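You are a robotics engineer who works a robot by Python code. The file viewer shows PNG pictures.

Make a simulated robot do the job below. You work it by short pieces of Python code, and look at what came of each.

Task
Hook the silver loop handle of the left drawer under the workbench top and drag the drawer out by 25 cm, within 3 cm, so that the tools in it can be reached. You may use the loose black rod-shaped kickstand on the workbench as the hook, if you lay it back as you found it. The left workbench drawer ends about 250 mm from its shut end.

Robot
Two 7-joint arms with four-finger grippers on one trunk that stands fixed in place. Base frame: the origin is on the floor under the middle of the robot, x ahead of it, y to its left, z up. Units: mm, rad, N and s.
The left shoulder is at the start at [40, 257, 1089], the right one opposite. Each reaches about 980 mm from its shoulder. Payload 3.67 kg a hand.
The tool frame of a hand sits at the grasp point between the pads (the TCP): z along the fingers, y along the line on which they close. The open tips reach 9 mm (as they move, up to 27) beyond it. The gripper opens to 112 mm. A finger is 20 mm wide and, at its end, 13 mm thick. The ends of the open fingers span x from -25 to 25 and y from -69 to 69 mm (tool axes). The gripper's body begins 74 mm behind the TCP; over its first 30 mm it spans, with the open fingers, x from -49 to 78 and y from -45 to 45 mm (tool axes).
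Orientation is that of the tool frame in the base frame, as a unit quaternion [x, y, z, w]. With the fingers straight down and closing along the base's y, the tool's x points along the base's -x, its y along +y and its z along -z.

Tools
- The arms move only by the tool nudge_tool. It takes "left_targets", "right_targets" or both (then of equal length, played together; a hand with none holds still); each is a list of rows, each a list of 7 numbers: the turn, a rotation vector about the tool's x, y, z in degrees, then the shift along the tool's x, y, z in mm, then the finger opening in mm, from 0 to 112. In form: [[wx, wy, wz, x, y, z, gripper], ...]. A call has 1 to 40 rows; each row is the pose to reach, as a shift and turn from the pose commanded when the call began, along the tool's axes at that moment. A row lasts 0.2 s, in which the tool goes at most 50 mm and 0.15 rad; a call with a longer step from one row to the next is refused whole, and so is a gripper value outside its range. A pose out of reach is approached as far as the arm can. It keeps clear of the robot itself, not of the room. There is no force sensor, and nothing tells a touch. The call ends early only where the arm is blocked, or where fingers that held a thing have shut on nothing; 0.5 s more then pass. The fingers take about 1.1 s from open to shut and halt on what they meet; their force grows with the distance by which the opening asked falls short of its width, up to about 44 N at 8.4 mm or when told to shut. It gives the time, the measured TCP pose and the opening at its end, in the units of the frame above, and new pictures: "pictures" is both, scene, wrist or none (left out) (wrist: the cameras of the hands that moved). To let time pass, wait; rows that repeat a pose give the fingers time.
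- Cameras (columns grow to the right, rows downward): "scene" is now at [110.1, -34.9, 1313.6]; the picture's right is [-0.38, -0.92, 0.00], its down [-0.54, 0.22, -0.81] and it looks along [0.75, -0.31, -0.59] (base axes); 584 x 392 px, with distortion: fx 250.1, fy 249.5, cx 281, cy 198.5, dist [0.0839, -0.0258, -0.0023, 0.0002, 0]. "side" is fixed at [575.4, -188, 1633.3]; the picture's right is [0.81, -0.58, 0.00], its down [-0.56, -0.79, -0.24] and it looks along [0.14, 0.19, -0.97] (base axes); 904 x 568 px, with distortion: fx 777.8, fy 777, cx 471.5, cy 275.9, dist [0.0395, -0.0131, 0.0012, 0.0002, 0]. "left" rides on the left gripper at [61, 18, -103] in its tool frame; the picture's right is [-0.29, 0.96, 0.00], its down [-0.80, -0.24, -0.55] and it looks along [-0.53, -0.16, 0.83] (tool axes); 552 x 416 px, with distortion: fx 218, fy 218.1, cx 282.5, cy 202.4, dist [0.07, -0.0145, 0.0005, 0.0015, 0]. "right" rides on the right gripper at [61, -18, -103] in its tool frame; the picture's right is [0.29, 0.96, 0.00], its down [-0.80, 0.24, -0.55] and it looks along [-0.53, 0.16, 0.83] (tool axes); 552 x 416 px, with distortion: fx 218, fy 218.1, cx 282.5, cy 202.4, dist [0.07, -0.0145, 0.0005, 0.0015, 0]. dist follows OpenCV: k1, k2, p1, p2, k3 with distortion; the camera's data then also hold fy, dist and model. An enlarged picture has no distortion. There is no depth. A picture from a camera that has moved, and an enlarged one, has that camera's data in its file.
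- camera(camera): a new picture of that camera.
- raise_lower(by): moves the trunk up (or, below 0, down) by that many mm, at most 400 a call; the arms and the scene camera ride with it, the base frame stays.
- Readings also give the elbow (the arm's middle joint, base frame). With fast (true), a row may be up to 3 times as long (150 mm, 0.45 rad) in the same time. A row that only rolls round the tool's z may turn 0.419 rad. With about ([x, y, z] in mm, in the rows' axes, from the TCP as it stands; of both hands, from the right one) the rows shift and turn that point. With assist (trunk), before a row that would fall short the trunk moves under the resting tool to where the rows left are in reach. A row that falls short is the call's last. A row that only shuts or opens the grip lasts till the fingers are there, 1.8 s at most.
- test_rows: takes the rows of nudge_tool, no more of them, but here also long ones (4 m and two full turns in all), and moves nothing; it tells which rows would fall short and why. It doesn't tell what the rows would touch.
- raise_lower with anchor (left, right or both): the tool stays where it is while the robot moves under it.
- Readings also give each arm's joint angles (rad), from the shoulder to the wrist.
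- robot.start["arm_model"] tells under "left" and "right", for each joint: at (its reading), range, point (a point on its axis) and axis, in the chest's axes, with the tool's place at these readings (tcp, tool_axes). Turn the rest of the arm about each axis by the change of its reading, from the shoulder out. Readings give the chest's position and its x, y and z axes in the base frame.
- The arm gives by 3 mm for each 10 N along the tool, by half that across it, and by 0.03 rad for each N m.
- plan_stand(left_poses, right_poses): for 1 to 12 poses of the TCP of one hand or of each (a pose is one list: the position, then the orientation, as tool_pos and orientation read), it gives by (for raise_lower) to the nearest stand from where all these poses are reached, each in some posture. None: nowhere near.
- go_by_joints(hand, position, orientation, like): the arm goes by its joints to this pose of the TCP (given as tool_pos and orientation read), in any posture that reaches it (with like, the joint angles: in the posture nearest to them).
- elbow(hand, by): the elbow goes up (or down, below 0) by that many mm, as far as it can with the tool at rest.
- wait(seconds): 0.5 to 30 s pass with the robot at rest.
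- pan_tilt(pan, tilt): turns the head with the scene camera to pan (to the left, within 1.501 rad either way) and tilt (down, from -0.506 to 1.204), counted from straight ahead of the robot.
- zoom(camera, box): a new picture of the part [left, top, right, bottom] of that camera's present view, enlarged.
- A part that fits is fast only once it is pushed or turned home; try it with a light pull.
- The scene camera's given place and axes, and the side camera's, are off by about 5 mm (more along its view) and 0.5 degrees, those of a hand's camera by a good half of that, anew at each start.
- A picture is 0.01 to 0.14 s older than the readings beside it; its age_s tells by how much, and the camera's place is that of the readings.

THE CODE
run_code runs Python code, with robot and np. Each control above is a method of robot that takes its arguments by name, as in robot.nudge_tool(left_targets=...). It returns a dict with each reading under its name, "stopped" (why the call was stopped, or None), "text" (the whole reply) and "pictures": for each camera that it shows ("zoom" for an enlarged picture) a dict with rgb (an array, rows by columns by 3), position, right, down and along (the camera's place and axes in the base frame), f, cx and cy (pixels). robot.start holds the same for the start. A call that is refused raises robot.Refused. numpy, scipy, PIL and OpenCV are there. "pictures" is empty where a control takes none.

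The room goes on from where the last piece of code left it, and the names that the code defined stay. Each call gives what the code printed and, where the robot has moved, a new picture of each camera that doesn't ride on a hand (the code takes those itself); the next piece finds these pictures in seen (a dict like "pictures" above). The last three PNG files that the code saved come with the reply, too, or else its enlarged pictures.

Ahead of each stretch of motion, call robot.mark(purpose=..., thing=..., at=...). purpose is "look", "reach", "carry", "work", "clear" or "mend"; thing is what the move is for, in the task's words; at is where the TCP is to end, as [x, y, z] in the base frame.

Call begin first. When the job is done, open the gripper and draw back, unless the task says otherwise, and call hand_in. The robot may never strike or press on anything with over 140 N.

Request:
begin()

```text
The code runs in /workdir/runs/start0.
t: 0.0
left_tool_pos: [605.7, 219.4, 938.4]
left_orientation: [0.0, 1.0, 0.0, -0.001]
left_finger_gap: 111.9
left_joint angles: [1.196, 0.667, -0.881, 1.62, 1.267, -2.012, 0.78]
left_elbow: [318.7, 452.1, 1000.6]
right_tool_pos: [522.3, -257.3, 941.6]
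right_orientation: [0.0, 1.0, 0.0, 0.0]
right_finger_gap: 111.9
right_joint angles: [1.117, 0.909, -0.838, 1.925, -1.721, 1.997, -2.26]
right_elbow: [259.9, -522.0, 1007.2]
trunk travel left (down, up): [-209.0, 305.0]
chest position: [5.9, -0.5, 1088.7]
chest axes: [[1.0, 0.0, -0.0049], [0.0, 1.0, 0.0003], [0.0049, -0.0003, 1.0]]
head pan, tilt: [-0.391, 0.625]
at 0 s; pictures: scene, side
```

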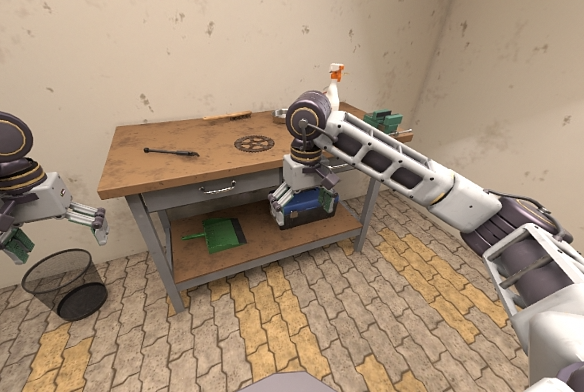

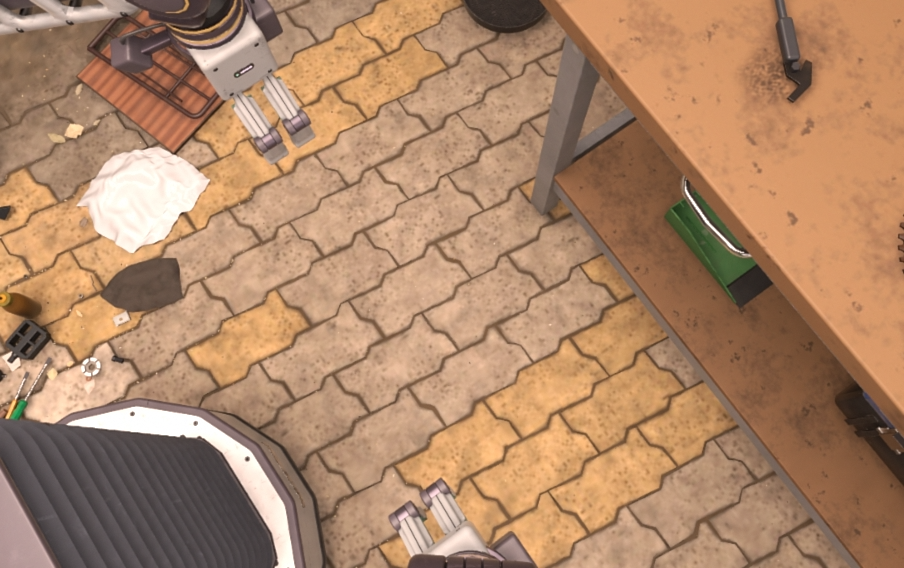

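```python
import json
print({k:(v if k not in('pictures','text','arm_model') else '...') for k,v in robot.start.items()})
print(robot.start['arm_model'])
for k,p in robot.start['pictures'].items():
    print(k,{a:b for a,b in p.items() if a!='rgb'})
from PIL import Image
def save(p,name):
    Image.fromarray(np.asarray(p['rgb']).astype(np.uint8)).save(name)
z1=robot.zoom(camera='scene',box=[125,125,225,180])['pictures']['zoom']
z2=robot.zoom(camera='scene',box=[130,160,290,230])['pictures']['zoom']
z3=robot.zoom(camera='side',box=[660,0,904,280])['pictures']['zoom']
for i,z in enumerate((z1,z2,z3)):
    save(z,f'z{i}.png'); print({a:b for a,b in z.items() if a!='rgb'}, z['rgb'].shape)
```

```text
{'stopped': None, 'text': '...', 't': 0.0, 'left_tool_pos': [605.7, 219.4, 938.4], 'left_orientation': [0.0, 1.0, 0.0, -0.001], 'left_finger_gap': 111.9, 'left_joint angles': [1.196, 0.667, -0.881, 1.62, 1.267, -2.012, 0.78], 'left_elbow': [318.7, 452.1, 1000.6], 'right_tool_pos': [522.3, -257.3, 941.6], 'right_orientation': [0.0, 1.0, 0.0, 0.0], 'right_finger_gap': 111.9, 'right_joint angles': [1.117, 0.909, -0.838, 1.925, -1.721, 1.997, -2.26], 'right_elbow': [259.9, -522.0, 1007.2], 'trunk travel left (down, up)': [-209.0, 305.0], 'chest position': [5.9, -0.5, 1088.7], 'chest axes': [[1.0, 0.0, -0.0049], [0.0, 1.0, 0.0003], [0.0049, -0.0003, 1.0]], 'head pan, tilt': [-0.391, 0.625], 'pictures': '...', 'arm_model': '...'}
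{'left': {'at': [1.19573, 0.66706, -0.88122, 1.61932, 1.26693, -2.01324, 0.77964], 'range': [[-1.15192, 2.96706], [-0.40143, 2.56563], [-2.56563, 2.56563], [0.03491, 2.51327], [-2.86234, 2.86234], [-2.00713, 2.00713], [-3.00197, 3.00197]], 'point': [[34.7, 181.4, 1.0], [34.7, 256.9, 1.0], [111.9, 322.1, -29.0], [313.9, 454.7, -85.4], [420.3, 392.5, -38.4], [593.9, 219.9, 79.4], [594.4, 219.9, 24.4]], 'axis': [[0.0, -1.0, 0.0003], [0.3619, 0.0003, 0.9322], [-0.7324, -0.6186, 0.2845], [0.0877, -0.5, -0.8615], [-0.6389, 0.6353, -0.4338], [-0.703, -0.7111, -0.0061], [-0.0088, 0.0001, 1.0]], 'slides': [False, False, False, False, False, False, False], 'tcp': [595.8, 219.9, -142.1], 'tool_axes': [[-1.0, 0.0, -0.0088], [0.0, 1.0, -0.0001], [0.0088, -0.0001, -1.0]]}, 'right': {'at': [1.11649, 0.90949, -0.83863, 1.9258, -1.72142, 1.99701, -2.2602], 'range': [[-1.15192, 2.96706], [-0.40143, 2.56563], [-2.56563, 2.56563], [0.03491, 2.51327], [-2.86234, 2.86234], [-2.00713, 2.00713], [-3.00197, 3.00197]], 'point': [[34.7, -180.8, 1.1], [34.7, -256.2, 1.2], [93.0, -339.4, -27.0], [255.6, -518.8, -81.3], [355.2, -447.8, -32.1], [511.6, -256.9, 81.5], [512.1, -256.9, 26.5]], 'axis': [[0.0, -1.0, 0.0003], [-0.4345, -0.0003, -0.9007], [0.5532, -0.7892, -0.2667], [-0.152, -0.4104, 0.8992], [0.5757, 0.7028, 0.418], [-0.7715, 0.6362, -0.007], [0.0087, -0.0005, -1.0]], 'slides': [False, False, False, False, False, False, False], 'tcp': [513.5, -257.0, -140.0], 'tool_axes': [[-1.0, 0.0002, -0.0087], [0.0002, 1.0, -0.0005], [0.0087, -0.0005, -1.0]]}}
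scene {'position': array([ 110.1,  -34.9, 1313.6]), 'right': array([-0.3815, -0.9244,  0.0016]), 'down': array([-0.5441,  0.2232, -0.8088]), 'along': array([ 0.7473, -0.3094, -0.5881]), 'f': 250.1, 'cx': 281.0, 'cy': 198.5, 'fy': 249.5, 'dist': array([ 0.0839, -0.0258, -0.0023,  0.0002,  0.    ]), 'model': 'radial', 'age_s': 0.028}
right {'position': array([ 461.3, -275. , 1046.1]), 'right': array([-0.2882,  0.9575, -0.0011]), 'down': array([0.7976, 0.2407, 0.5531]), 'along': array([ 0.5299,  0.1587, -0.8331]), 'f': 218.0, 'cx': 282.5, 'cy': 202.4, 'fy': 218.1, 'dist': array([ 0.07  , -0.0145,  0.0005,  0.0015,  0.    ]), 'model': 'radial', 'age_s': 0.047}
left {'position': array([ 543.9,  238.3, 1041.8]), 'right': array([2.875e-01, 9.578e-01, 4.000e-04]), 'down': array([ 0.7974, -0.2395,  0.554 ]), 'along': array([ 0.5307, -0.1589, -0.8325]), 'f': 218.0, 'cx': 282.5, 'cy': 202.4, 'fy': 218.1, 'dist': array([ 0.07  , -0.0145,  0.0005,  0.0015,  0.    ]), 'model': 'radial', 'age_s': 0.04}
side {'position': array([ 575.4, -188. , 1633.3]), 'right': array([ 0.8142, -0.5806,  0.    ]), 'down': array([-0.5642, -0.7913, -0.2355]), 'along': array([ 0.1367,  0.1917, -0.9719]), 'f': 777.8, 'cx': 471.5, 'cy': 275.9, 'fy': 777.0, 'dist': array([ 0.0395, -0.0131,  0.0012,  0.0002,  0.    ]), 'model': 'radial', 'age_s': 0.125}
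{'position': array([ 110.1,  -34.9, 1313.6]), 'right': array([-0.3815, -0.9244,  0.0016]), 'down': array([-0.5441,  0.2232, -0.8088]), 'along': array([ 0.7473, -0.3094, -0.5881]), 'f': 1514.2, 'cx': 919.1, 'cy': 469.7, 'age_s': 0.028} (391, 584, 3)
{'position': array([ 110.1,  -34.9, 1313.6]), 'right': array([-0.3815, -0.9244,  0.0016]), 'down': array([-0.5441,  0.2232, -0.8088]), 'along': array([ 0.7473, -0.3094, -0.5881]), 'f': 935.0, 'cx': 550.4, 'cy': 208.6, 'age_s': 0.028} (391, 584, 3)
{'position': array([ 575.4, -188. , 1633.3]), 'right': array([ 0.8142, -0.5806,  0.    ]), 'down': array([-0.5642, -0.7913, -0.2355]), 'along': array([ 0.1367,  0.1917, -0.9719]), 'f': 1591.9, 'cx': -50.7, 'cy': 562.3, 'age_s': 0.125} (571, 904, 3)
at 0 s; pictures: z0.png, z1.png, z2.png
```

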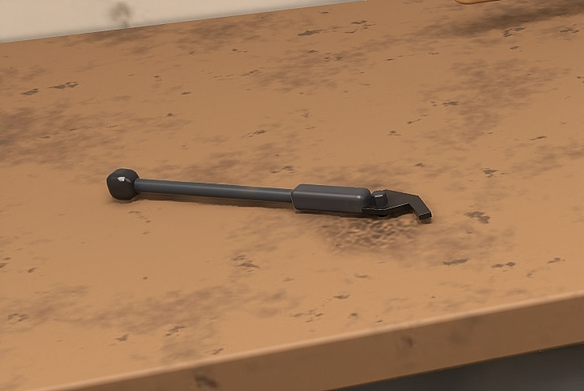

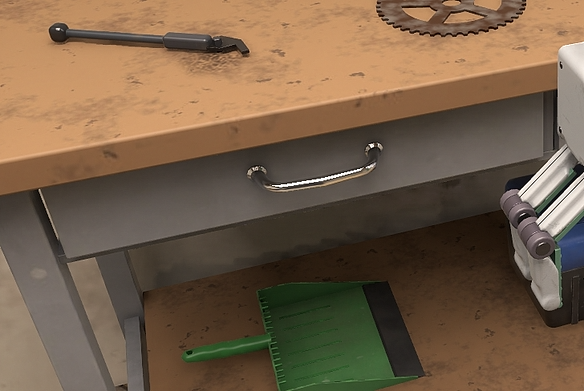

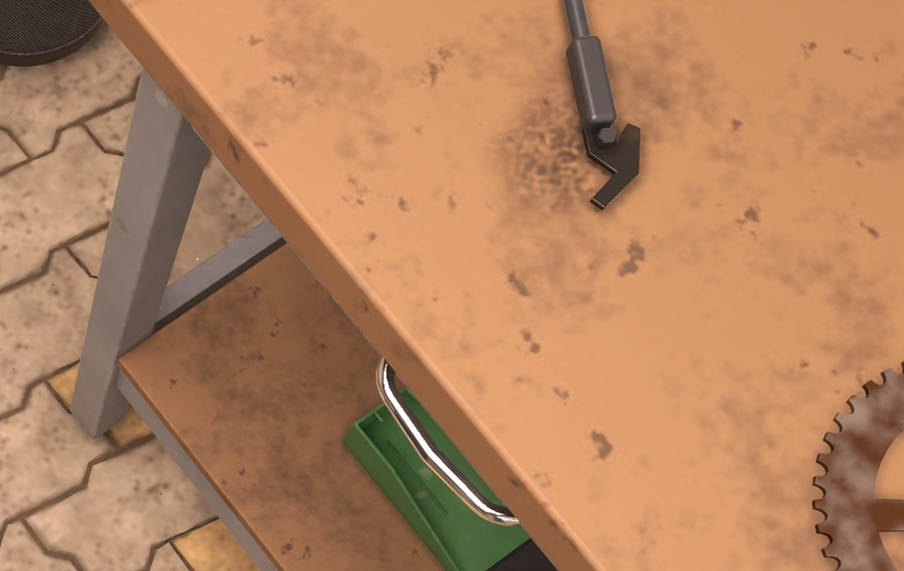

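```python
import cv2
def ray(p,u,v):
    if 'dist' in p and p.get('dist') is not None:
        K=np.array([[p['f'],0,p['cx']],[0,p.get('fy',p['f']),p['cy']],[0,0,1.]])
        x,y=cv2.undistortPoints(np.array([[[u,v]]],float),K,np.array(p['dist'],float))[0,0]
    else:
        x,y=(u-p['cx'])/p['f'],(v-p['cy'])/p.get('fy',p['f'])
    d=x*np.array(p['right'])+y*np.array(p['down'])+np.array(p['along'])
    return np.array(p['position'],float),d/np.linalg.norm(d)
def proj(p,X):
    X=np.atleast_2d(X)-np.array(p['position'])
    c=np.stack([X@np.array(p['right']),X@np.array(p['down']),X@np.array(p['along'])],1)
    K=np.array([[p['f'],0,p['cx']],[0,p.get('fy',p['f']),p['cy']],[0,0,1.]])
    d=np.array(p['dist'],float) if p.get('dist') is not None else np.zeros(5)
    return cv2.projectPoints(c,np.zeros(3),np.zeros(3),K,d)[0][:,0]
def tri(*rays):
    A=np.zeros((3,3));b=np.zeros(3)
    for o,d in rays:
        M=np.eye(3)-np.outer(d,d);A+=M;b+=M@o
    X=np.linalg.solve(A,b)
    return X,[float(np.linalg.norm(np.cross(X-o,d))) for o,d in rays]
def onz(r,z):
    o,d=r;return o+d*(z-o[2])/d[2]
np.set_printoptions(precision=3,suppress=True)
a=robot.zoom(camera='scene',box=[190,170,250,210])['pictures']['zoom']
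b=robot.zoom(camera='side',box=[650,160,810,270])['pictures']['zoom']
save(a,'z0.png');save(b,'z1.png')
print(a['f'],b['f'])
print('kick tip',tri(ray(z1,427,219),ray(z3,597,206)))
print('kick bolt',tri(ray(z1,379,194),ray(z3,606,134)))
print('kick sleeve',tri(ray(z1,296,190),ray(z3,583,40)))
save(robot.start['pictures']['right'],'z2.png')
```

```text
2447.7 4041.0
kick tip (array([1076.173,  -78.613,  857.468]), [2.5348875466528327, 2.5348875466528646])
kick bolt (array([1098.653,  -52.435,  870.462]), [3.0420563238575675, 3.0420563238575893])
kick sleeve (array([1125.377,   -2.628,  870.491]), [2.3328733716219228, 2.332873371621965])
at 0 s; pictures: z0.png, z1.png, z2.png
```

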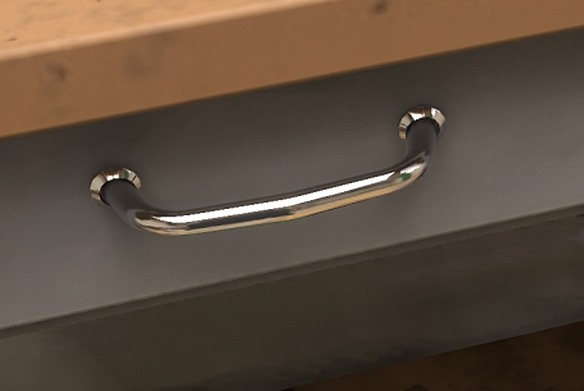

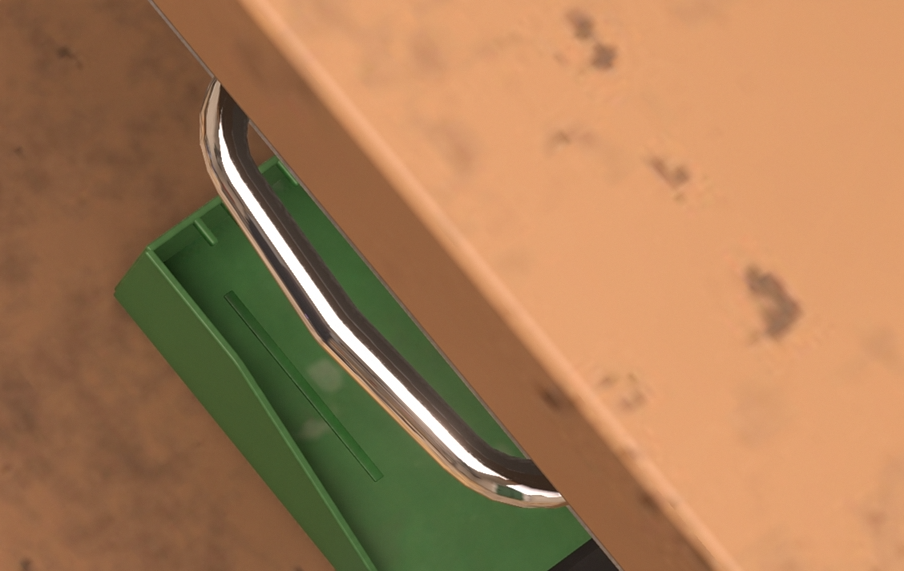

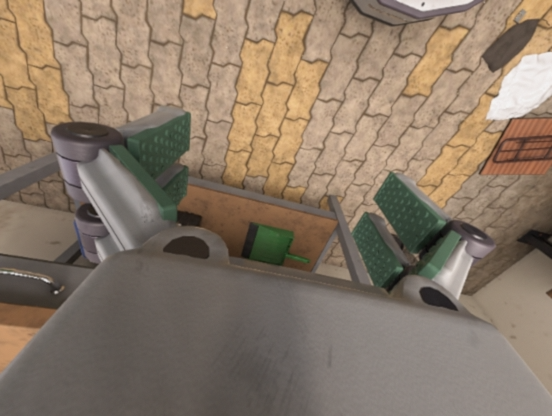

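```python
print('mid',tri(ray(a,292,205),ray(b,338,327)))
print('left corner',tri(ray(a,145,222),ray(b,220,155)))
print('right corner',tri(ray(a,410,172),ray(b,497,480)))
S=robot.start['pictures']['scene'];D=robot.start['pictures']['side']
for zt in (855,860):
    print('top edge',zt,[onz(ray(z3,*q),zt) for q in [(124,0),(595,571)]],[onz(ray(z2,*q),zt) for q in [(0,163),(550,62)]], onz(ray(S,98,191),zt))
for zh in (755,760,765,770):
    print(zh,'rosettes',onz(ray(a,115,187),zh),onz(ray(a,422,124),zh))
save(robot.start['pictures']['left'],'z2.png')
c=robot.zoom(camera='scene',box=[250,140,350,240])['pictures']['zoom'];save(c,'z0.png')
c=robot.zoom(camera='side',box=[100,0,350,180])['pictures']['zoom'];save(c,'z1.png')
```

```text
mid (array([ 963.198, -125.318,  751.955]), [1.8114590186101243, 1.81145901861015])
left corner (array([967.939, -72.773, 754.052]), [3.211134350252281, 3.2111343502522116])
right corner (array([ 969.121, -174.807,  751.97 ]), [2.513128125412353, 2.5131281254122624])
top edge 855 [array([947.898, 168.863, 855.   ]), array([ 946.376, -226.488,  855.   ])] [array([943.204, 151.908, 855.   ]), array([ 938.021, -376.896,  855.   ])] [945.433 238.442 855.   ]
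top edge 860 [array([945.505, 166.571, 860.   ]), array([ 943.993, -226.241,  860.   ])] [array([934.121, 149.871, 860.   ]), array([ 928.995, -373.167,  860.   ])] [936.325 235.462 860.   ]
755 rosettes [998.205 -62.228 755.   ] [ 997.759 -189.82   755.   ]
760 rosettes [990.255 -61.984 760.   ] [ 989.813 -188.433  760.   ]
765 rosettes [982.306 -61.739 765.   ] [ 981.868 -187.046  765.   ]
770 rosettes [974.357 -61.495 770.   ] [ 973.923 -185.66   770.   ]
at 0 s; pictures: z2.png, z0.png, z1.png
```

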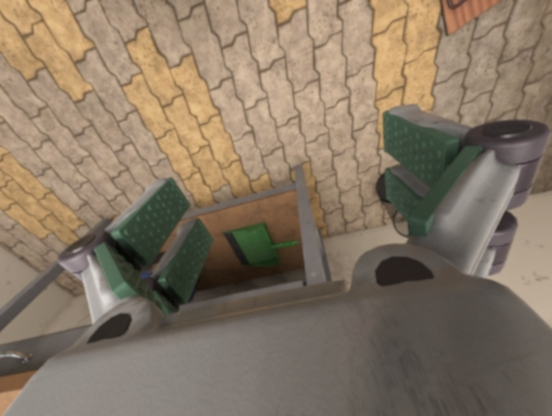

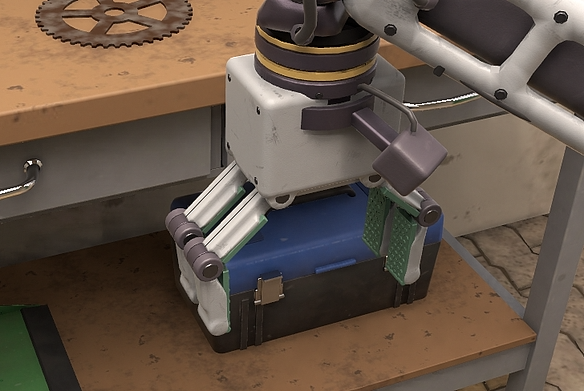

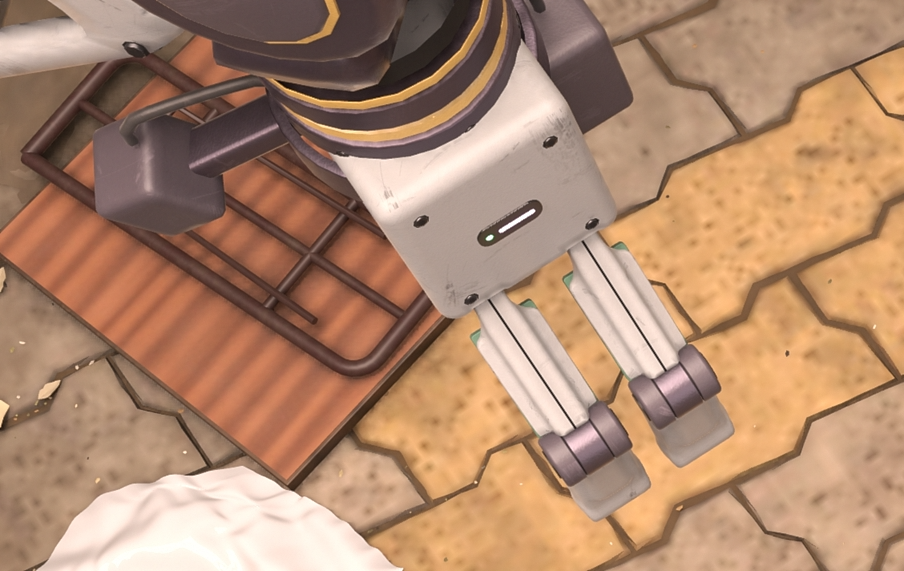

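```python
from scipy.spatial.transform import Rotation as Rot
from scipy.optimize import least_squares
def Rt(th,sgn=1,yaw=0):
    th=np.radians(th);z=np.array([np.cos(th),0,-np.sin(th)]);y=sgn*np.array([np.sin(th),0,np.cos(th)]);x=np.cross(y,z)
    return Rot.from_euler('z',yaw,degrees=True)*Rot.from_matrix(np.stack([x,y,z],1))
print('kick ball',onz(ray(z1,122,184),865))
for hand,P in (('right',[1090,-60,868]),('right',[1112,-28,868]),('left',[1150,45,866])):
    for th in (5,20,90):
        try:
            r=robot.plan_stand(**{hand+'_poses':[P+list(Rt(th,1,10 if hand=='right' else -10).as_quat())]});print(hand,P,th,r['text'])
        except robot.Refused as e: print(e)
for th in (20,30,35,40):
    for s in (1,-1):
        r=robot.plan_stand(right_poses=[[957,-125,755]+list(Rt(th,s).as_quat()),[707,-125,755]+list(Rt(th,s).as_quat())]);print(th,s,r['text'])
AM=robot.start['arm_model']['right']
def fk(q,chest,axes=None,full=False):
    R=np.eye(3);t=np.zeros(3);pts=[]
    for i in range(7):
        p=np.array(AM['point'][i]);ax=np.array(AM['axis'][i]);ax/=np.linalg.norm(ax)
        pts.append(R@p+t)
        Ri=Rot.from_rotvec(ax*(q[i]-AM['at'][i])).as_matrix()
        t=t+R@(p-Ri@p);R=R@Ri
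    C=np.array(robot.start['chest axes']).T
    P=C@(R@np.array(AM['tcp'])+t)+chest
    M=C@R@np.array(AM['tool_axes']).T
    return (P,M,[C@p+chest for p in pts]) if full else (P,M)
q0=np.array(robot.start['right_joint angles']);ch0=np.array(robot.start['chest position'])
print(fk(q0,ch0))
g1=robot.zoom(camera='side',box=[370,460,540,568])['pictures']['zoom'];save(g1,'z0.png')
g2=robot.zoom(camera='scene',box=[260,170,345,230])['pictures']['zoom'];save(g2,'z1.png')
g3=robot.zoom(camera='right',box=[30,90,250,280])['pictures']['zoom'];save(g3,'z2.png')
```

```text
kick ball [1190.42   104.003  865.   ]
right [1090, -60, 868] 5 by: None
right [1090, -60, 868] 20 by: None
right [1090, -60, 868] 90 by: None
right [1112, -28, 868] 5 by: None
right [1112, -28, 868] 20 by: None
right [1112, -28, 868] 90 by: None
left [1150, 45, 866] 5 by: None
left [1150, 45, 866] 20 by: None
left [1150, 45, 866] 90 by: None
20 1 by: None
20 -1 by: None
30 1 by: None
30 -1 by: None
35 1 by: None
35 -1 by: None
40 1 by: None
40 -1 by: None
(array([ 518.963, -257.371,  946.534]), array([[-1.   ,  0.001,  0.004],
       [ 0.001,  1.   ,  0.001],
       [-0.004,  0.001, -1.   ]]))
at 0 s; pictures: scene, side, z0.png, z1.png, z2.png
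```

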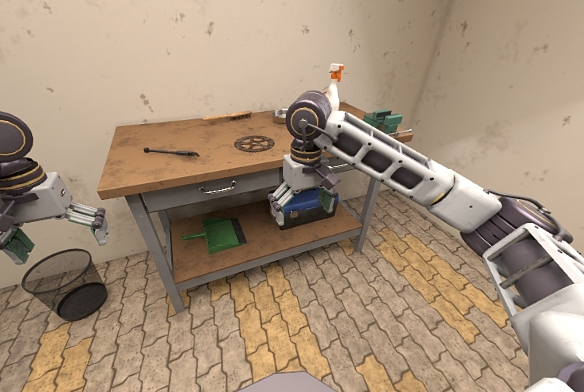

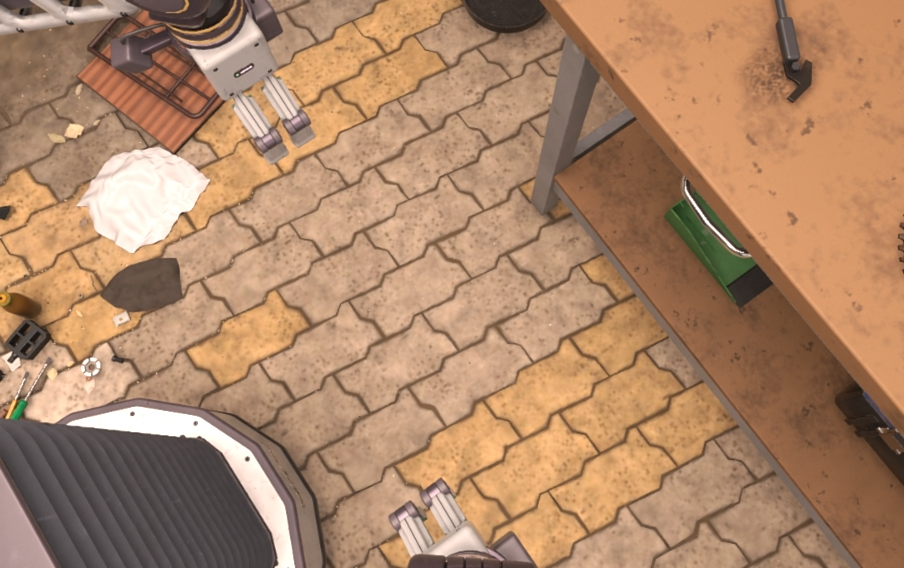

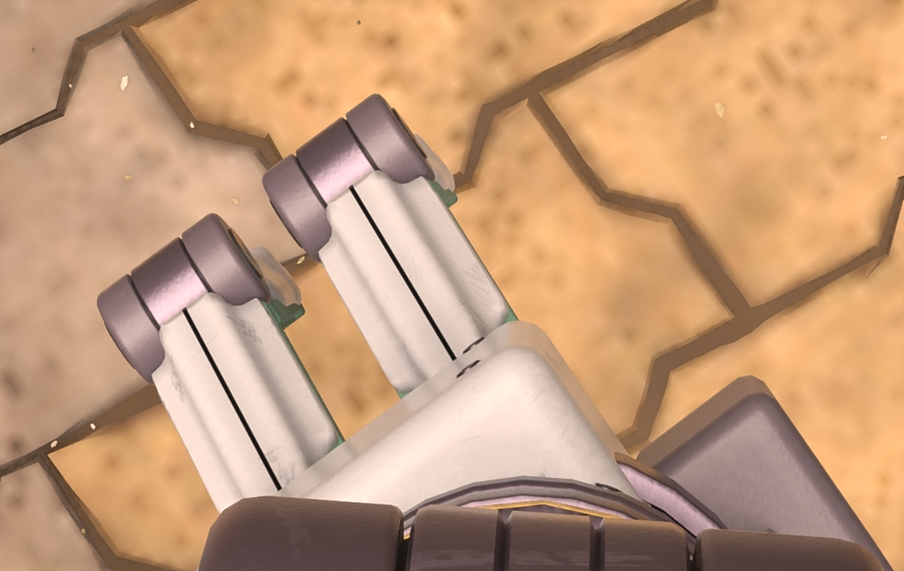

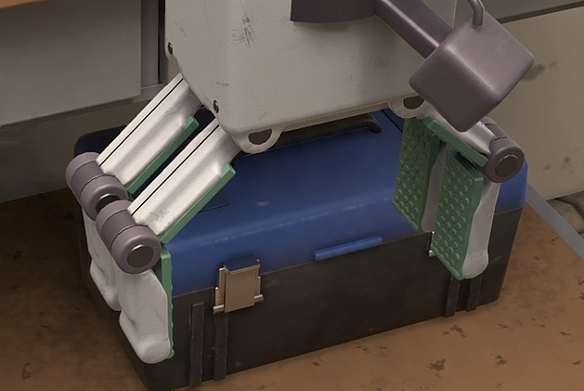

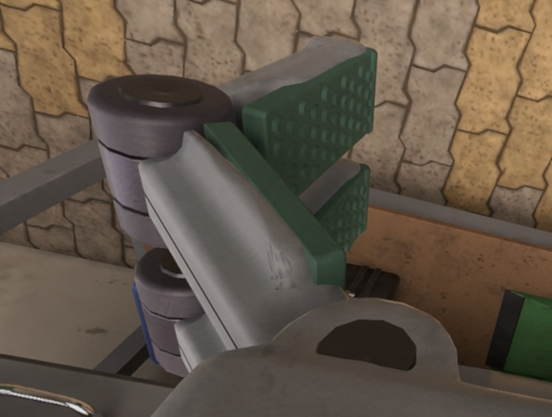

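```python
for th in (0,10,20,30):
    out=[]
    for x in (700,800,880,920,940,950,960):
        r=robot.plan_stand(right_poses=[[x,-125,755]+list(Rt(th,1).as_quat())]);out.append((x,r['by']))
    print(th,out)
rng=np.array(AM['range'])
for q4 in (0.035,0.1,0.2,0.3,0.4,0.5,0.6,0.8):
    q=q0.copy();q[3]=q4;q[5]=0
    P,M,pts=fk(q,ch0,full=True);print(q4,np.linalg.norm(pts[5]-pts[1]),np.linalg.norm(P-pts[1]))
print(r['text'])
```

```text
0 [(700, 200.0), (800, -200.0), (880, -200.0), (920, -200.0), (940, -200.0), (950, -200.0), (960, None)]
10 [(700, -100.0), (800, -100.0), (880, -200.0), (920, -200.0), (940, -200.0), (950, -200.0), (960, None)]
20 [(700, 0.0), (800, -100.0), (880, -200.0), (920, -200.0), (940, -200.0), (950, None), (960, None)]
30 [(700, 0.0), (800, -100.0), (880, -200.0), (920, -200.0), (940, None), (950, None), (960, None)]
0.035 751.949257493369 973.4351704462517
0.1 753.2311829322815 974.5516852947899
0.2 753.6560460954847 974.4125720973054
0.3 752.204769935117 972.0236596155792
0.4 748.8810197374503 967.392281809551
0.5 743.6931992545927 960.5327070231702
0.6 736.6544327062278 951.4661708042688
0.8 717.0999829979229 926.8323333087105
by: None
at 0 s; pictures: scene, side
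```

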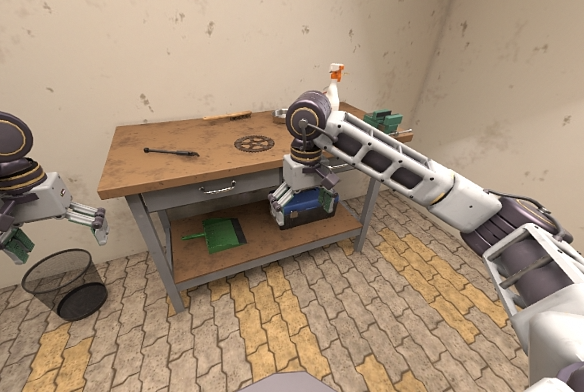

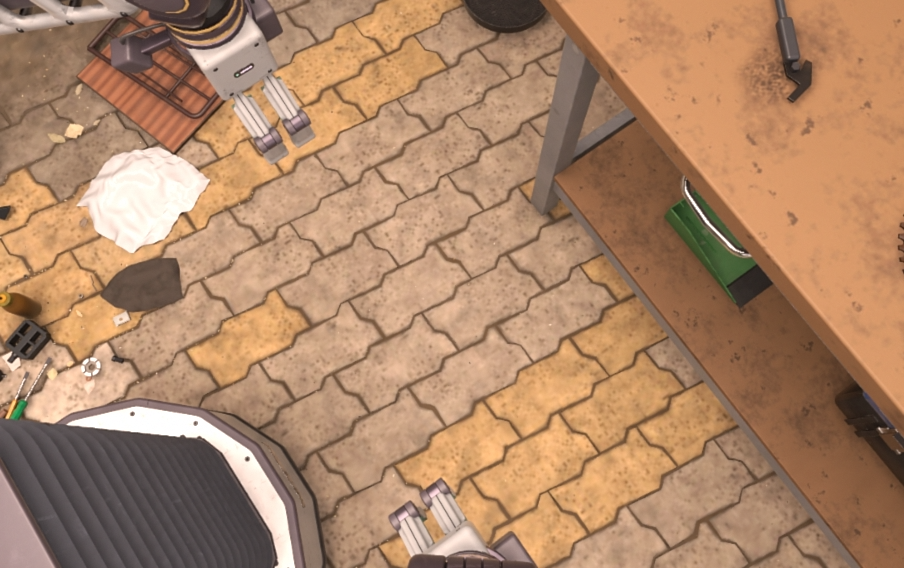

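```python
Pc=np.array(robot.start['right_tool_pos']);Rc=Rot.from_quat(robot.start['right_orientation'])
def row(P,R,g,P0=None,R0=None):
    P0=Pc if P0 is None else P0;R0=Rc if R0 is None else R0
    return [float(v) for v in list(np.degrees((R0.inv()*R).as_rotvec()))+list(R0.inv().apply(np.array(P,float)-P0))+[g]]
for s in (1,-1):
  for th in (20,30,40):
    rows=[row([x,-125,955],Rt(th,s),40) for x in (800,900,930,940,950,960,970,980)]
    r=robot.test_rows(right_targets=rows);print(s,th,r['text'])
```

```text
1 20 every row is in reach
1 30 right hand would fall short: row 8 (row 8: the arm is stretched; short by 6.0 mm and 0.0 rad; no clear posture reaches the last pose from here; with assist the robot looks for a place from which the rows are in reach)
1 40 right hand would fall short: row 6, 7, 8 (row 6: the arm is stretched; short by 8.0 mm and 0.0 rad; no clear posture reaches the last pose from here; with assist the robot looks for a place from which the rows are in reach)
-1 20 right hand would fall short: row 7, 8 (row 7: joint 3, 7 at its end (1 is at the shoulder); short by 11.0 mm and 0.0 rad; another posture of the arm reaches the last pose; with assist the robot looks for a place from which the rows are in reach)
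-1 30 right hand would fall short: row 2, 3, 4, 5, 6, 7, 8 (row 2: joint 3, 7 at its end (1 is at the shoulder); short by 32.0 mm and 0.017 rad; no clear posture reaches the last pose from here; with assist the robot looks for a place from which the rows are in reach)
-1 40 right hand would fall short: row 1, 2, 3, 4, 5, 6, 7, 8 (row 1: joint 7 at its end (1 is at the shoulder); short by 94.0 mm and 0.541 rad; no clear posture reaches the last pose from here; with assist the robot looks for a place from which the rows are in reach)
at 0 s; pictures: scene, side
```

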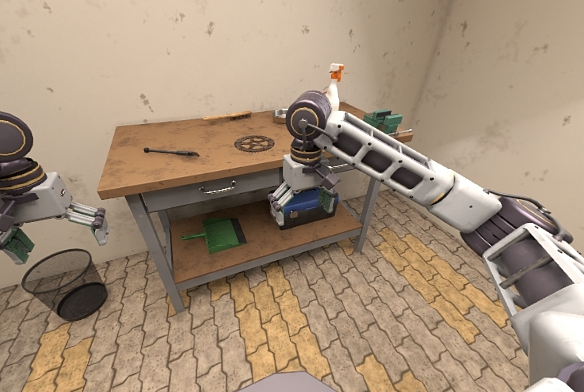

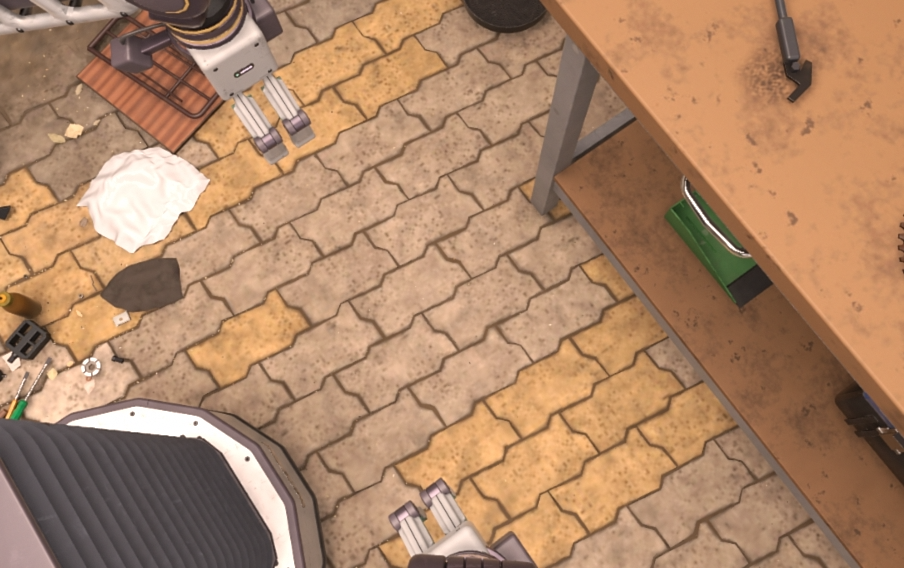

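```python
def tool(X,P0=None,R0=None):
    P0=Pc if P0 is None else P0;R0=Rc if R0 is None else R0
    return R0.inv().apply(X-P0)
def onplane(r,p,n):
    o,d=r;return o+d*np.dot(np.array(p)-o,n)/np.dot(d,n)
for nm,u,v in (('knuckle',(152,92),(508,163)),('base',(368,350),(413,101)),('tip',(373,49),(463,280))):
    X,e=tri(ray(g3,*u),ray(g2,*v));print(nm,tool(X),e, tool(onplane(ray(g3,*u),Pc+[-25,0,0],[1,0,0])), tool(onplane(ray(g2,*v),Pc+[-25,0,0],[1,0,0])))
for nm,u in (('kn+',(141,254)),('kn+ outer',(120,254)),('base+',(259,137)),('tip+',(172,358)),('kn- outer',(524,162))):
    print(nm,tool(onplane(ray(g2,*u),Pc+[-25,0,0],[1,0,0])))
for nm,u in (('kn outer',(88,97)),('kn in',(232,100)),('padbase',(265,120))):
    print(nm,tool(onplane(ray(g3,*u),Pc+[-25,0,0],[1,0,0])))
print('kn side', [tool(onz(ray(g1,*u),Pc[2]+33)) for u in ((100,297),(215,214),(265,176),(378,94))])
# bench lower edge
for zt in (810,815,820):
    print(zt,[onz(ray(a,*q),zt) for q in [(0,138),(584,27)]],[onz(ray(b,*q),zt) for q in [(151,0),(621,571)]])
print('face stain',tri(ray(z2,113,155),ray(z3,233,151)))
print('face stain2',tri(ray(a,381,5),ray(b,550,395)))
```

```text
knuckle [ 27.005 -69.411 -40.338] [2.8947921162254793, 2.8947921162254713] [ 25.    -69.118 -36.002] [ 25.    -73.751 -39.69 ]
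base [ 38.241 -23.076 -85.613] [0.628380336584411, 0.6283803365844508] [ 25.    -26.545 -73.332] [ 25.    -31.365 -76.274]
tip [ 28.18  -55.97    5.769] [2.910987664139568, 2.9109876641397046] [ 25.    -55.259  11.582] [ 25.    -61.875  10.028]
kn+ [ 25.     66.322 -40.827]
kn+ outer [ 25.     73.669 -43.04 ]
base+ [ 25.     25.258 -76.45 ]
tip+ [25.    54.874  8.603]
kn- outer [ 25.   -80.6  -38.29]
kn outer [ 25.    -72.727 -41.861]
kn in [ 25.    -60.93  -31.902]
padbase [ 25.    -54.496 -35.403]
kn side [array([ 24.534,  75.48 , -33.   ]), array([  3.438,  75.342, -33.   ]), array([ -5.954,  75.513, -33.   ]), array([-26.995,  75.431, -33.   ])]
810 [array([961.329, -24.078, 810.   ]), array([ 957.633, -253.278,  810.   ])] [array([952.529, -46.688, 810.   ]), array([ 952.301, -203.733,  810.   ])]
815 [array([952.878, -24.185, 815.   ]), array([ 949.219, -251.109,  815.   ])] [array([950.238, -47.546, 815.   ]), array([ 950.013, -203.637,  815.   ])]
820 [array([944.426, -24.293, 820.   ]), array([ 940.804, -248.941,  820.   ])] [array([947.948, -48.405, 820.   ]), array([ 947.724, -203.542,  820.   ])]
face stain (array([946.94 ,  63.979, 840.249]), [2.6676022853076655, 2.6676022853076327])
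face stain2 (array([ 948.618, -168.926,  843.31 ]), [2.5128730106776547, 2.512873010677744])
at 0 s; pictures: none, as the robot has not moved
```

```python
robot.mark(purpose='reach',thing='silver loop handle of the left drawer',at=[522,-257,742])
r=robot.raise_lower(by=-200);print(r['text'])
def upd(r):
    global Pc,Rc,last
    Pc=np.array(r['right_tool_pos']);Rc=Rot.from_quat(r['right_orientation']);last=r
upd(r)
a2=None
S2=robot.camera(camera='scene')['pictures']['scene']
u,v=proj(S2,[975,-125,765])[0];print(u,v)
a2=robot.zoom(camera='scene',box=[int(u-36),int(v-24),int(u+36),int(v+24)])['pictures']['zoom'];save(a2,'z0.png')
```

```text
t: 2.9
left_tool_pos: [603.8, 219.8, 739.7]
left_orientation: [0.0, 1.0, 0.0, -0.001]
left_finger_gap: 111.9
left_joint angles: [1.196, 0.665, -0.88, 1.616, 1.265, -2.014, 0.777]
left_elbow: [317.3, 453.0, 799.9]
right_tool_pos: [521.1, -256.3, 742.0]
right_orientation: [0.0, 1.0, 0.0, 0.0]
right_finger_gap: 111.9
right_joint angles: [1.117, 0.906, -0.838, 1.923, -1.723, 1.998, -2.26]
right_elbow: [259.2, -518.9, 807.5]
trunk travel left (down, up): [-9.0, 505.0]
chest position: [4.1, -0.1, 889.3]
chest axes: [[1.0, 0.0, -0.0048], [0.0, 1.0, 0.0003], [0.0048, -0.0003, 1.0]]
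head pan, tilt: [-0.391, 0.625]
209.84283943503488 138.51932604219627
at 3 s; pictures: scene, side, z0.png
```

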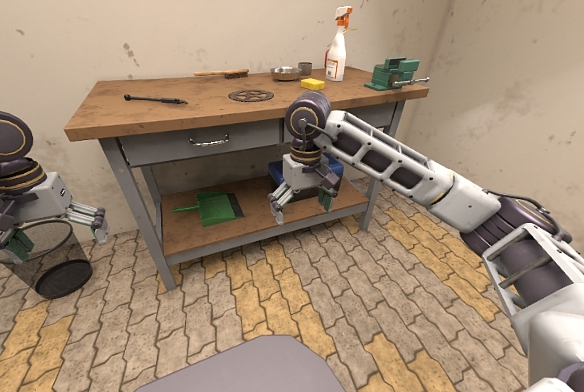

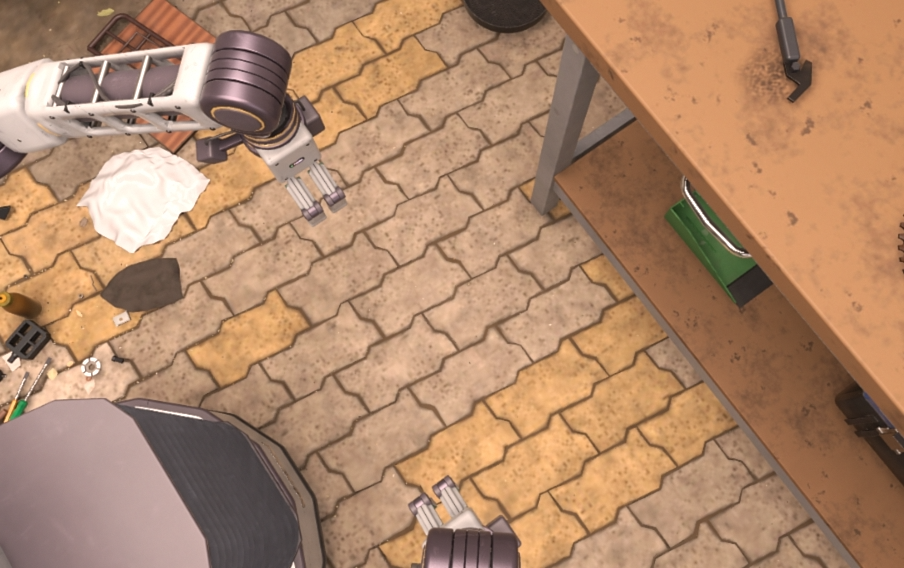

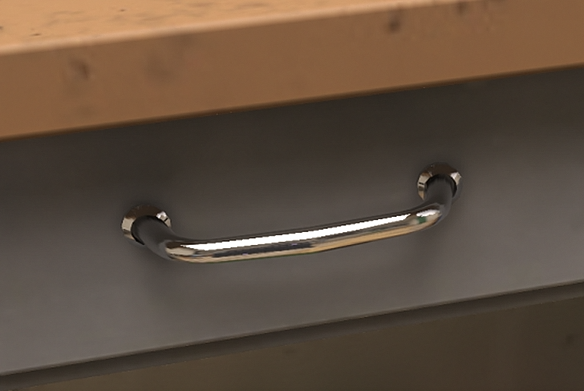

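```python
print('mid',tri(ray(a2,314,241),ray(b,338,327)),tri(ray(a2,314,241),ray(a,292,205)))
print('ros',tri(ray(a2,146,224),ray(a,115,187)),tri(ray(a2,439,182),ray(a,422,124)))
d1=robot.zoom(camera='scene',box=[90,105,180,180])['pictures']['zoom'];save(d1,'z0.png')
d2=robot.zoom(camera='scene',box=[235,100,315,160])['pictures']['zoom'];save(d2,'z1.png')
from scipy.spatial.transform import Slerp
def path(P1,R1,g0,g1,n):
    sl=Slerp([0,1],Rot.concatenate([Rc,R1]));rows=[]
    for i in range(1,n+1):
        t=i/n;s=t*t*(3-2*t)
        rows.append(row(Pc+(np.array(P1)-Pc)*s,sl(s),float(g0+(g1-g0)*min(1,t*1.5))))
    return rows
RG=Rt(32,1)
rows=path([890,-125,785],RG,112,32,20)
print(np.degrees((Rc.inv()*RG).magnitude()))
print(robot.test_rows(right_targets=rows+[row([x,-125,755],RG,32) for x in (958,964,900,800,708)]+[row([640,-125,795],RG,32)])['text'])
```

```text
mid (array([ 963.932, -125.633,  750.28 ]), [2.236451343926642, 2.2364513439266407]) (array([ 968.588, -128.024,  747.827]), [0.335016536211537, 0.33501653621155186])
ros (array([1000.481,  -62.596,  753.561]), [0.2969599289525575, 0.2969599289525612]) (array([1002.179, -190.817,  752.194]), [0.22233658327685946, 0.22233658327682568])
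103.59400233359372
every row is in reach
at 3 s; pictures: scene, side, z0.png, z1.png
```

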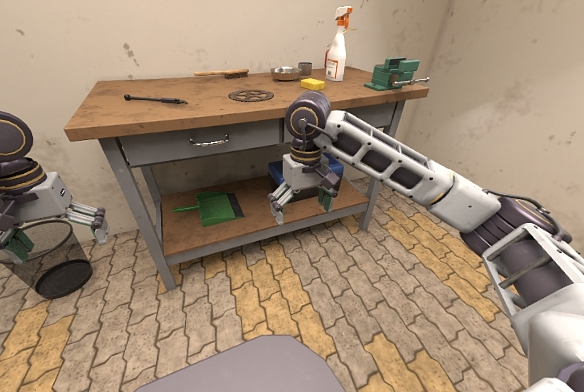

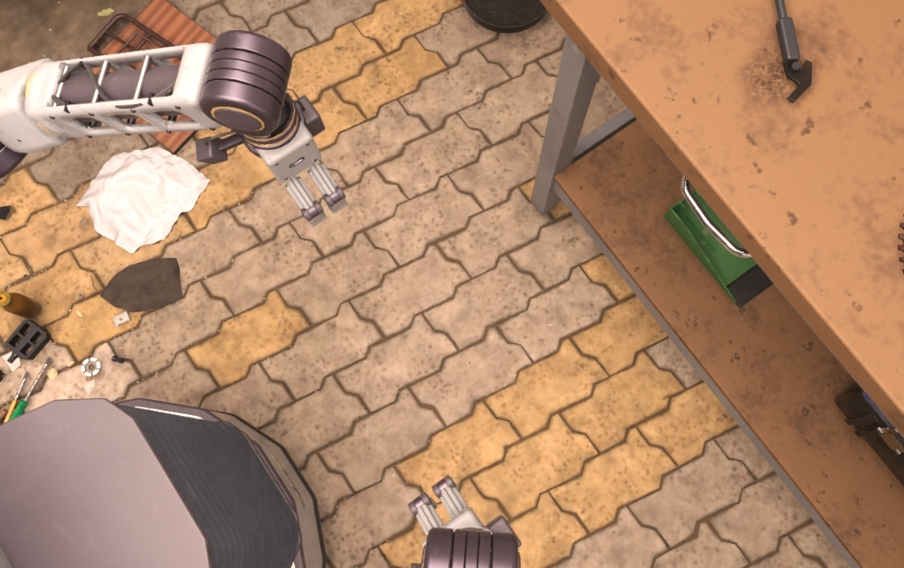

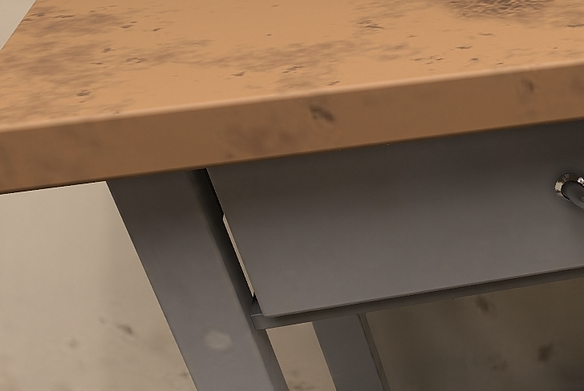

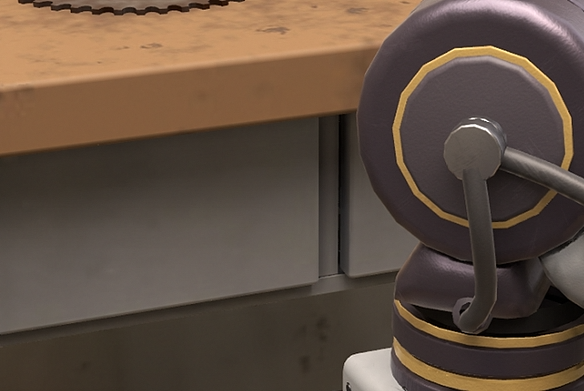

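```python
robot.mark(purpose='reach',thing='silver loop handle of the left drawer',at=[895,-125,786])
r=robot.nudge_tool(right_targets=path([895,-125,786],RG,112,32,20),pictures='wrist');print(r['text']);upd(r)
W=r['pictures']['right'];Image.fromarray(W['rgb']).resize((1104,832),Image.LANCZOS).save('z0.png')
b2=robot.zoom(camera='side',box=[600,140,820,290])['pictures']['zoom'];save(b2,'z1.png')
a3=robot.zoom(camera='scene',box=[170,95,260,160])['pictures']['zoom'];save(a3,'z2.png')
print(proj(W,[[964,-125,751],[1001,-62,753],[1001,-190,753]])*2)
```

```text
t: 8.1
left_tool_pos: [604.9, 220.2, 738.8]
left_orientation: [0.0, 1.0, 0.0, -0.001]
left_finger_gap: 111.9
left_joint angles: [1.194, 0.667, -0.88, 1.62, 1.265, -2.014, 0.778]
left_elbow: [321.1, 454.7, 800.6]
right_tool_pos: [896.4, -127.2, 787.5]
right_orientation: [0.618, 0.618, 0.343, 0.343]
right_finger_gap: 33.7
right_joint angles: [1.34, 0.332, -1.093, 1.094, -2.621, 1.018, -0.794]
right_elbow: [377.0, -345.0, 823.2]
right joints allow a turn about the tool's z of: [4.014, -2.443]
trunk travel left (down, up): [-9.0, 505.0]
chest position: [4.6, -0.3, 889.4]
chest axes: [[1.0, 0.0, -0.0057], [0.0, 1.0, -0.0005], [0.0057, 0.0005, 1.0]]
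head pan, tilt: [-0.391, 0.625]
[[574.436 292.719]
 [670.403 134.415]
 [574.791 391.477]]
at 8 s; pictures: scene, side, z0.png, z1.png, z2.png
```

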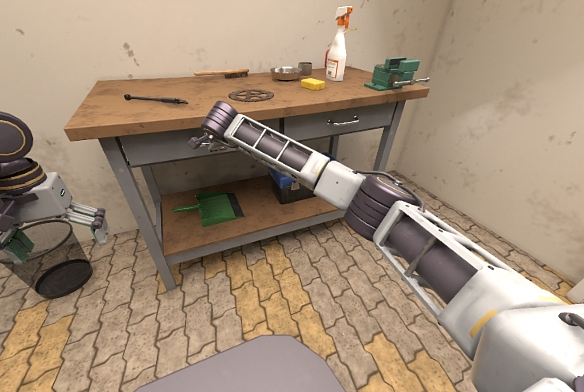

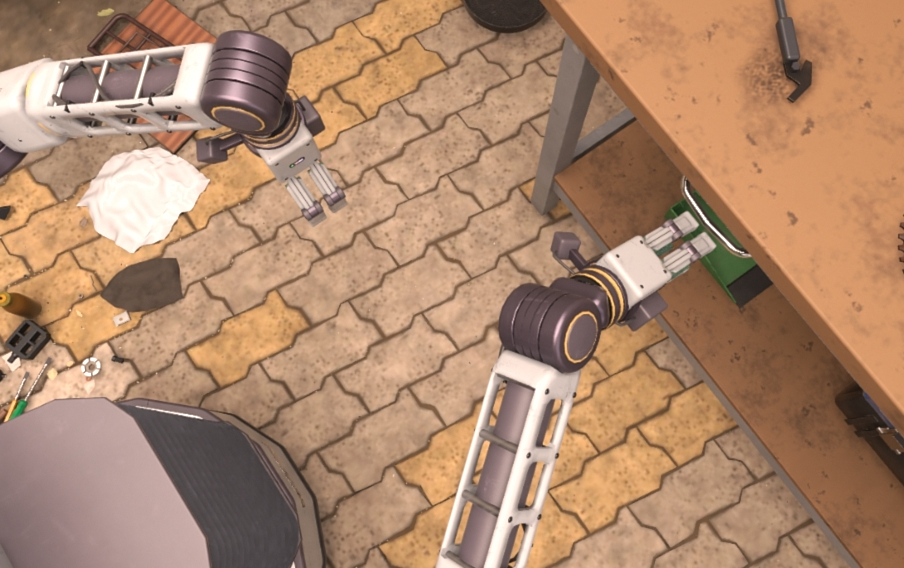

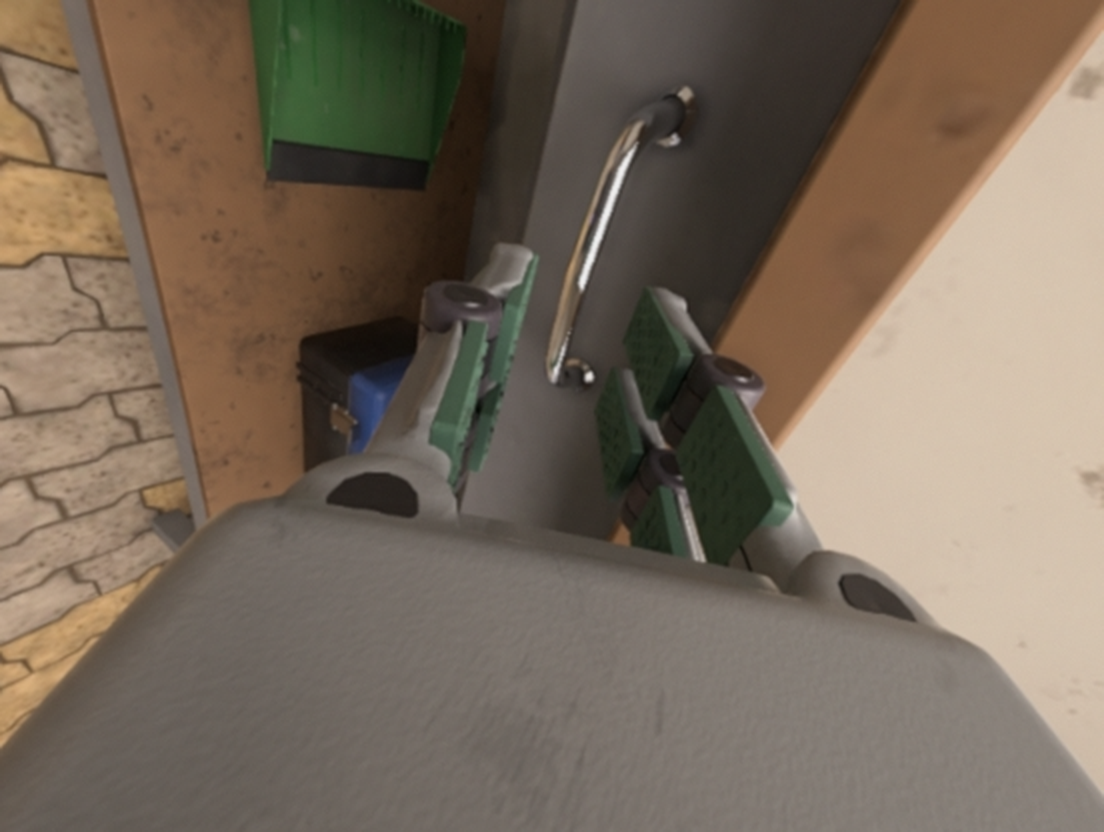

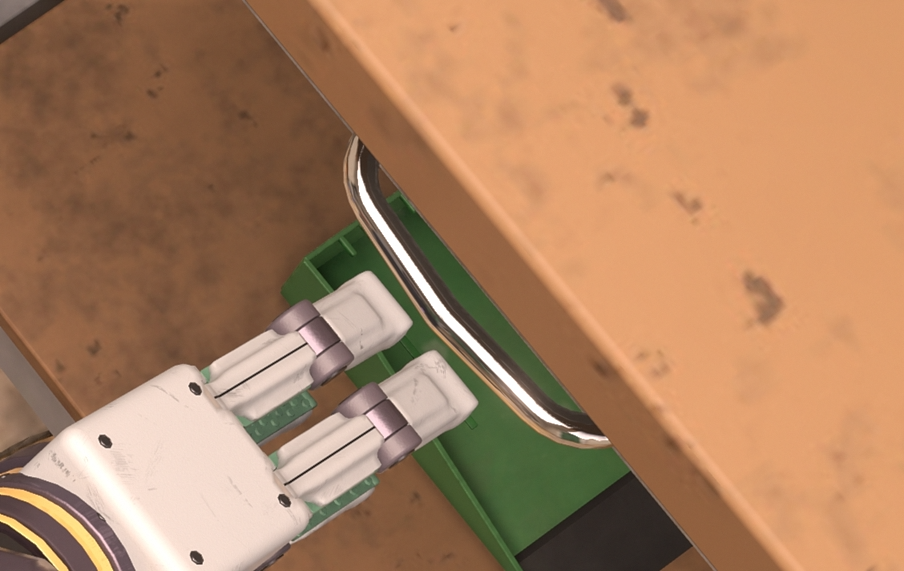

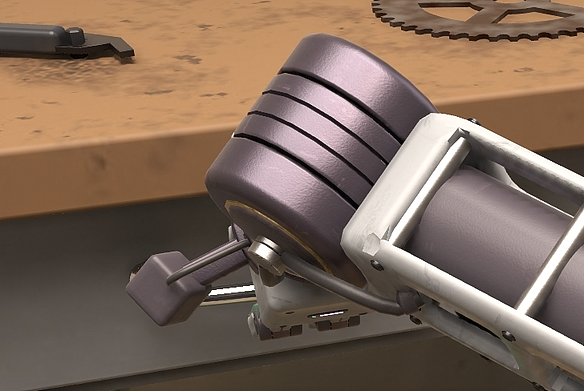

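```python
w1=robot.zoom(camera='right',box=[220,30,400,210])['pictures']['zoom']
Image.fromarray(w1['rgb']).resize((1104,832),Image.LANCZOS).save('z0.png')
print(w1['rgb'].shape)
# side camera check on the knuckles
kn=[Pc+RG.apply([sx*15,33.7/2+12,-19]) for sx in (1,-1)]
print(proj(b2,kn), 'seen (313,342),(380,425)')
print([onz(ray(b2,*q),kn[0][2])-k for q,k in zip(((313,342),(380,425)),kn)])
print('ros',tri(ray(W,676/2,117/2),ray(a2,146,224),ray(a,115,187)),tri(ray(W,578/2,374/2),ray(a2,439,182),ray(a,422,124)))
print('tips',[tool(onplane(ray(W,u/2,v/2),Pc+Rc.apply([25,0,0]),Rc.apply([1,0,0]))) for u,v in ((538,257),(648,288),(685,299),(733,370),(465,296))])
```

```text
(417, 552, 3)
[[307.127 343.719]
 [373.61  426.085]] seen (313,342),(380,425)
[array([ 1.642, -0.631,  0.   ]), array([ 1.633, -0.861,  0.   ])]
ros (array([992.476, -60.429, 757.027]), [4.008446101587163, 2.218459716545938, 2.1178571506283546]) (array([1024.203, -193.929,  741.449]), [1.7190865127996335, 1.981079140133359, 2.628822654355796])
tips [array([ 25.   , -14.691,  29.545]), array([25.   , 21.371, 32.283]), array([25.   , 34.182, 32.319]), array([ 25.   ,  34.986, -14.06 ]), array([ 25.   , -28.253, -14.823])]
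at 8 s; pictures: z0.png
```

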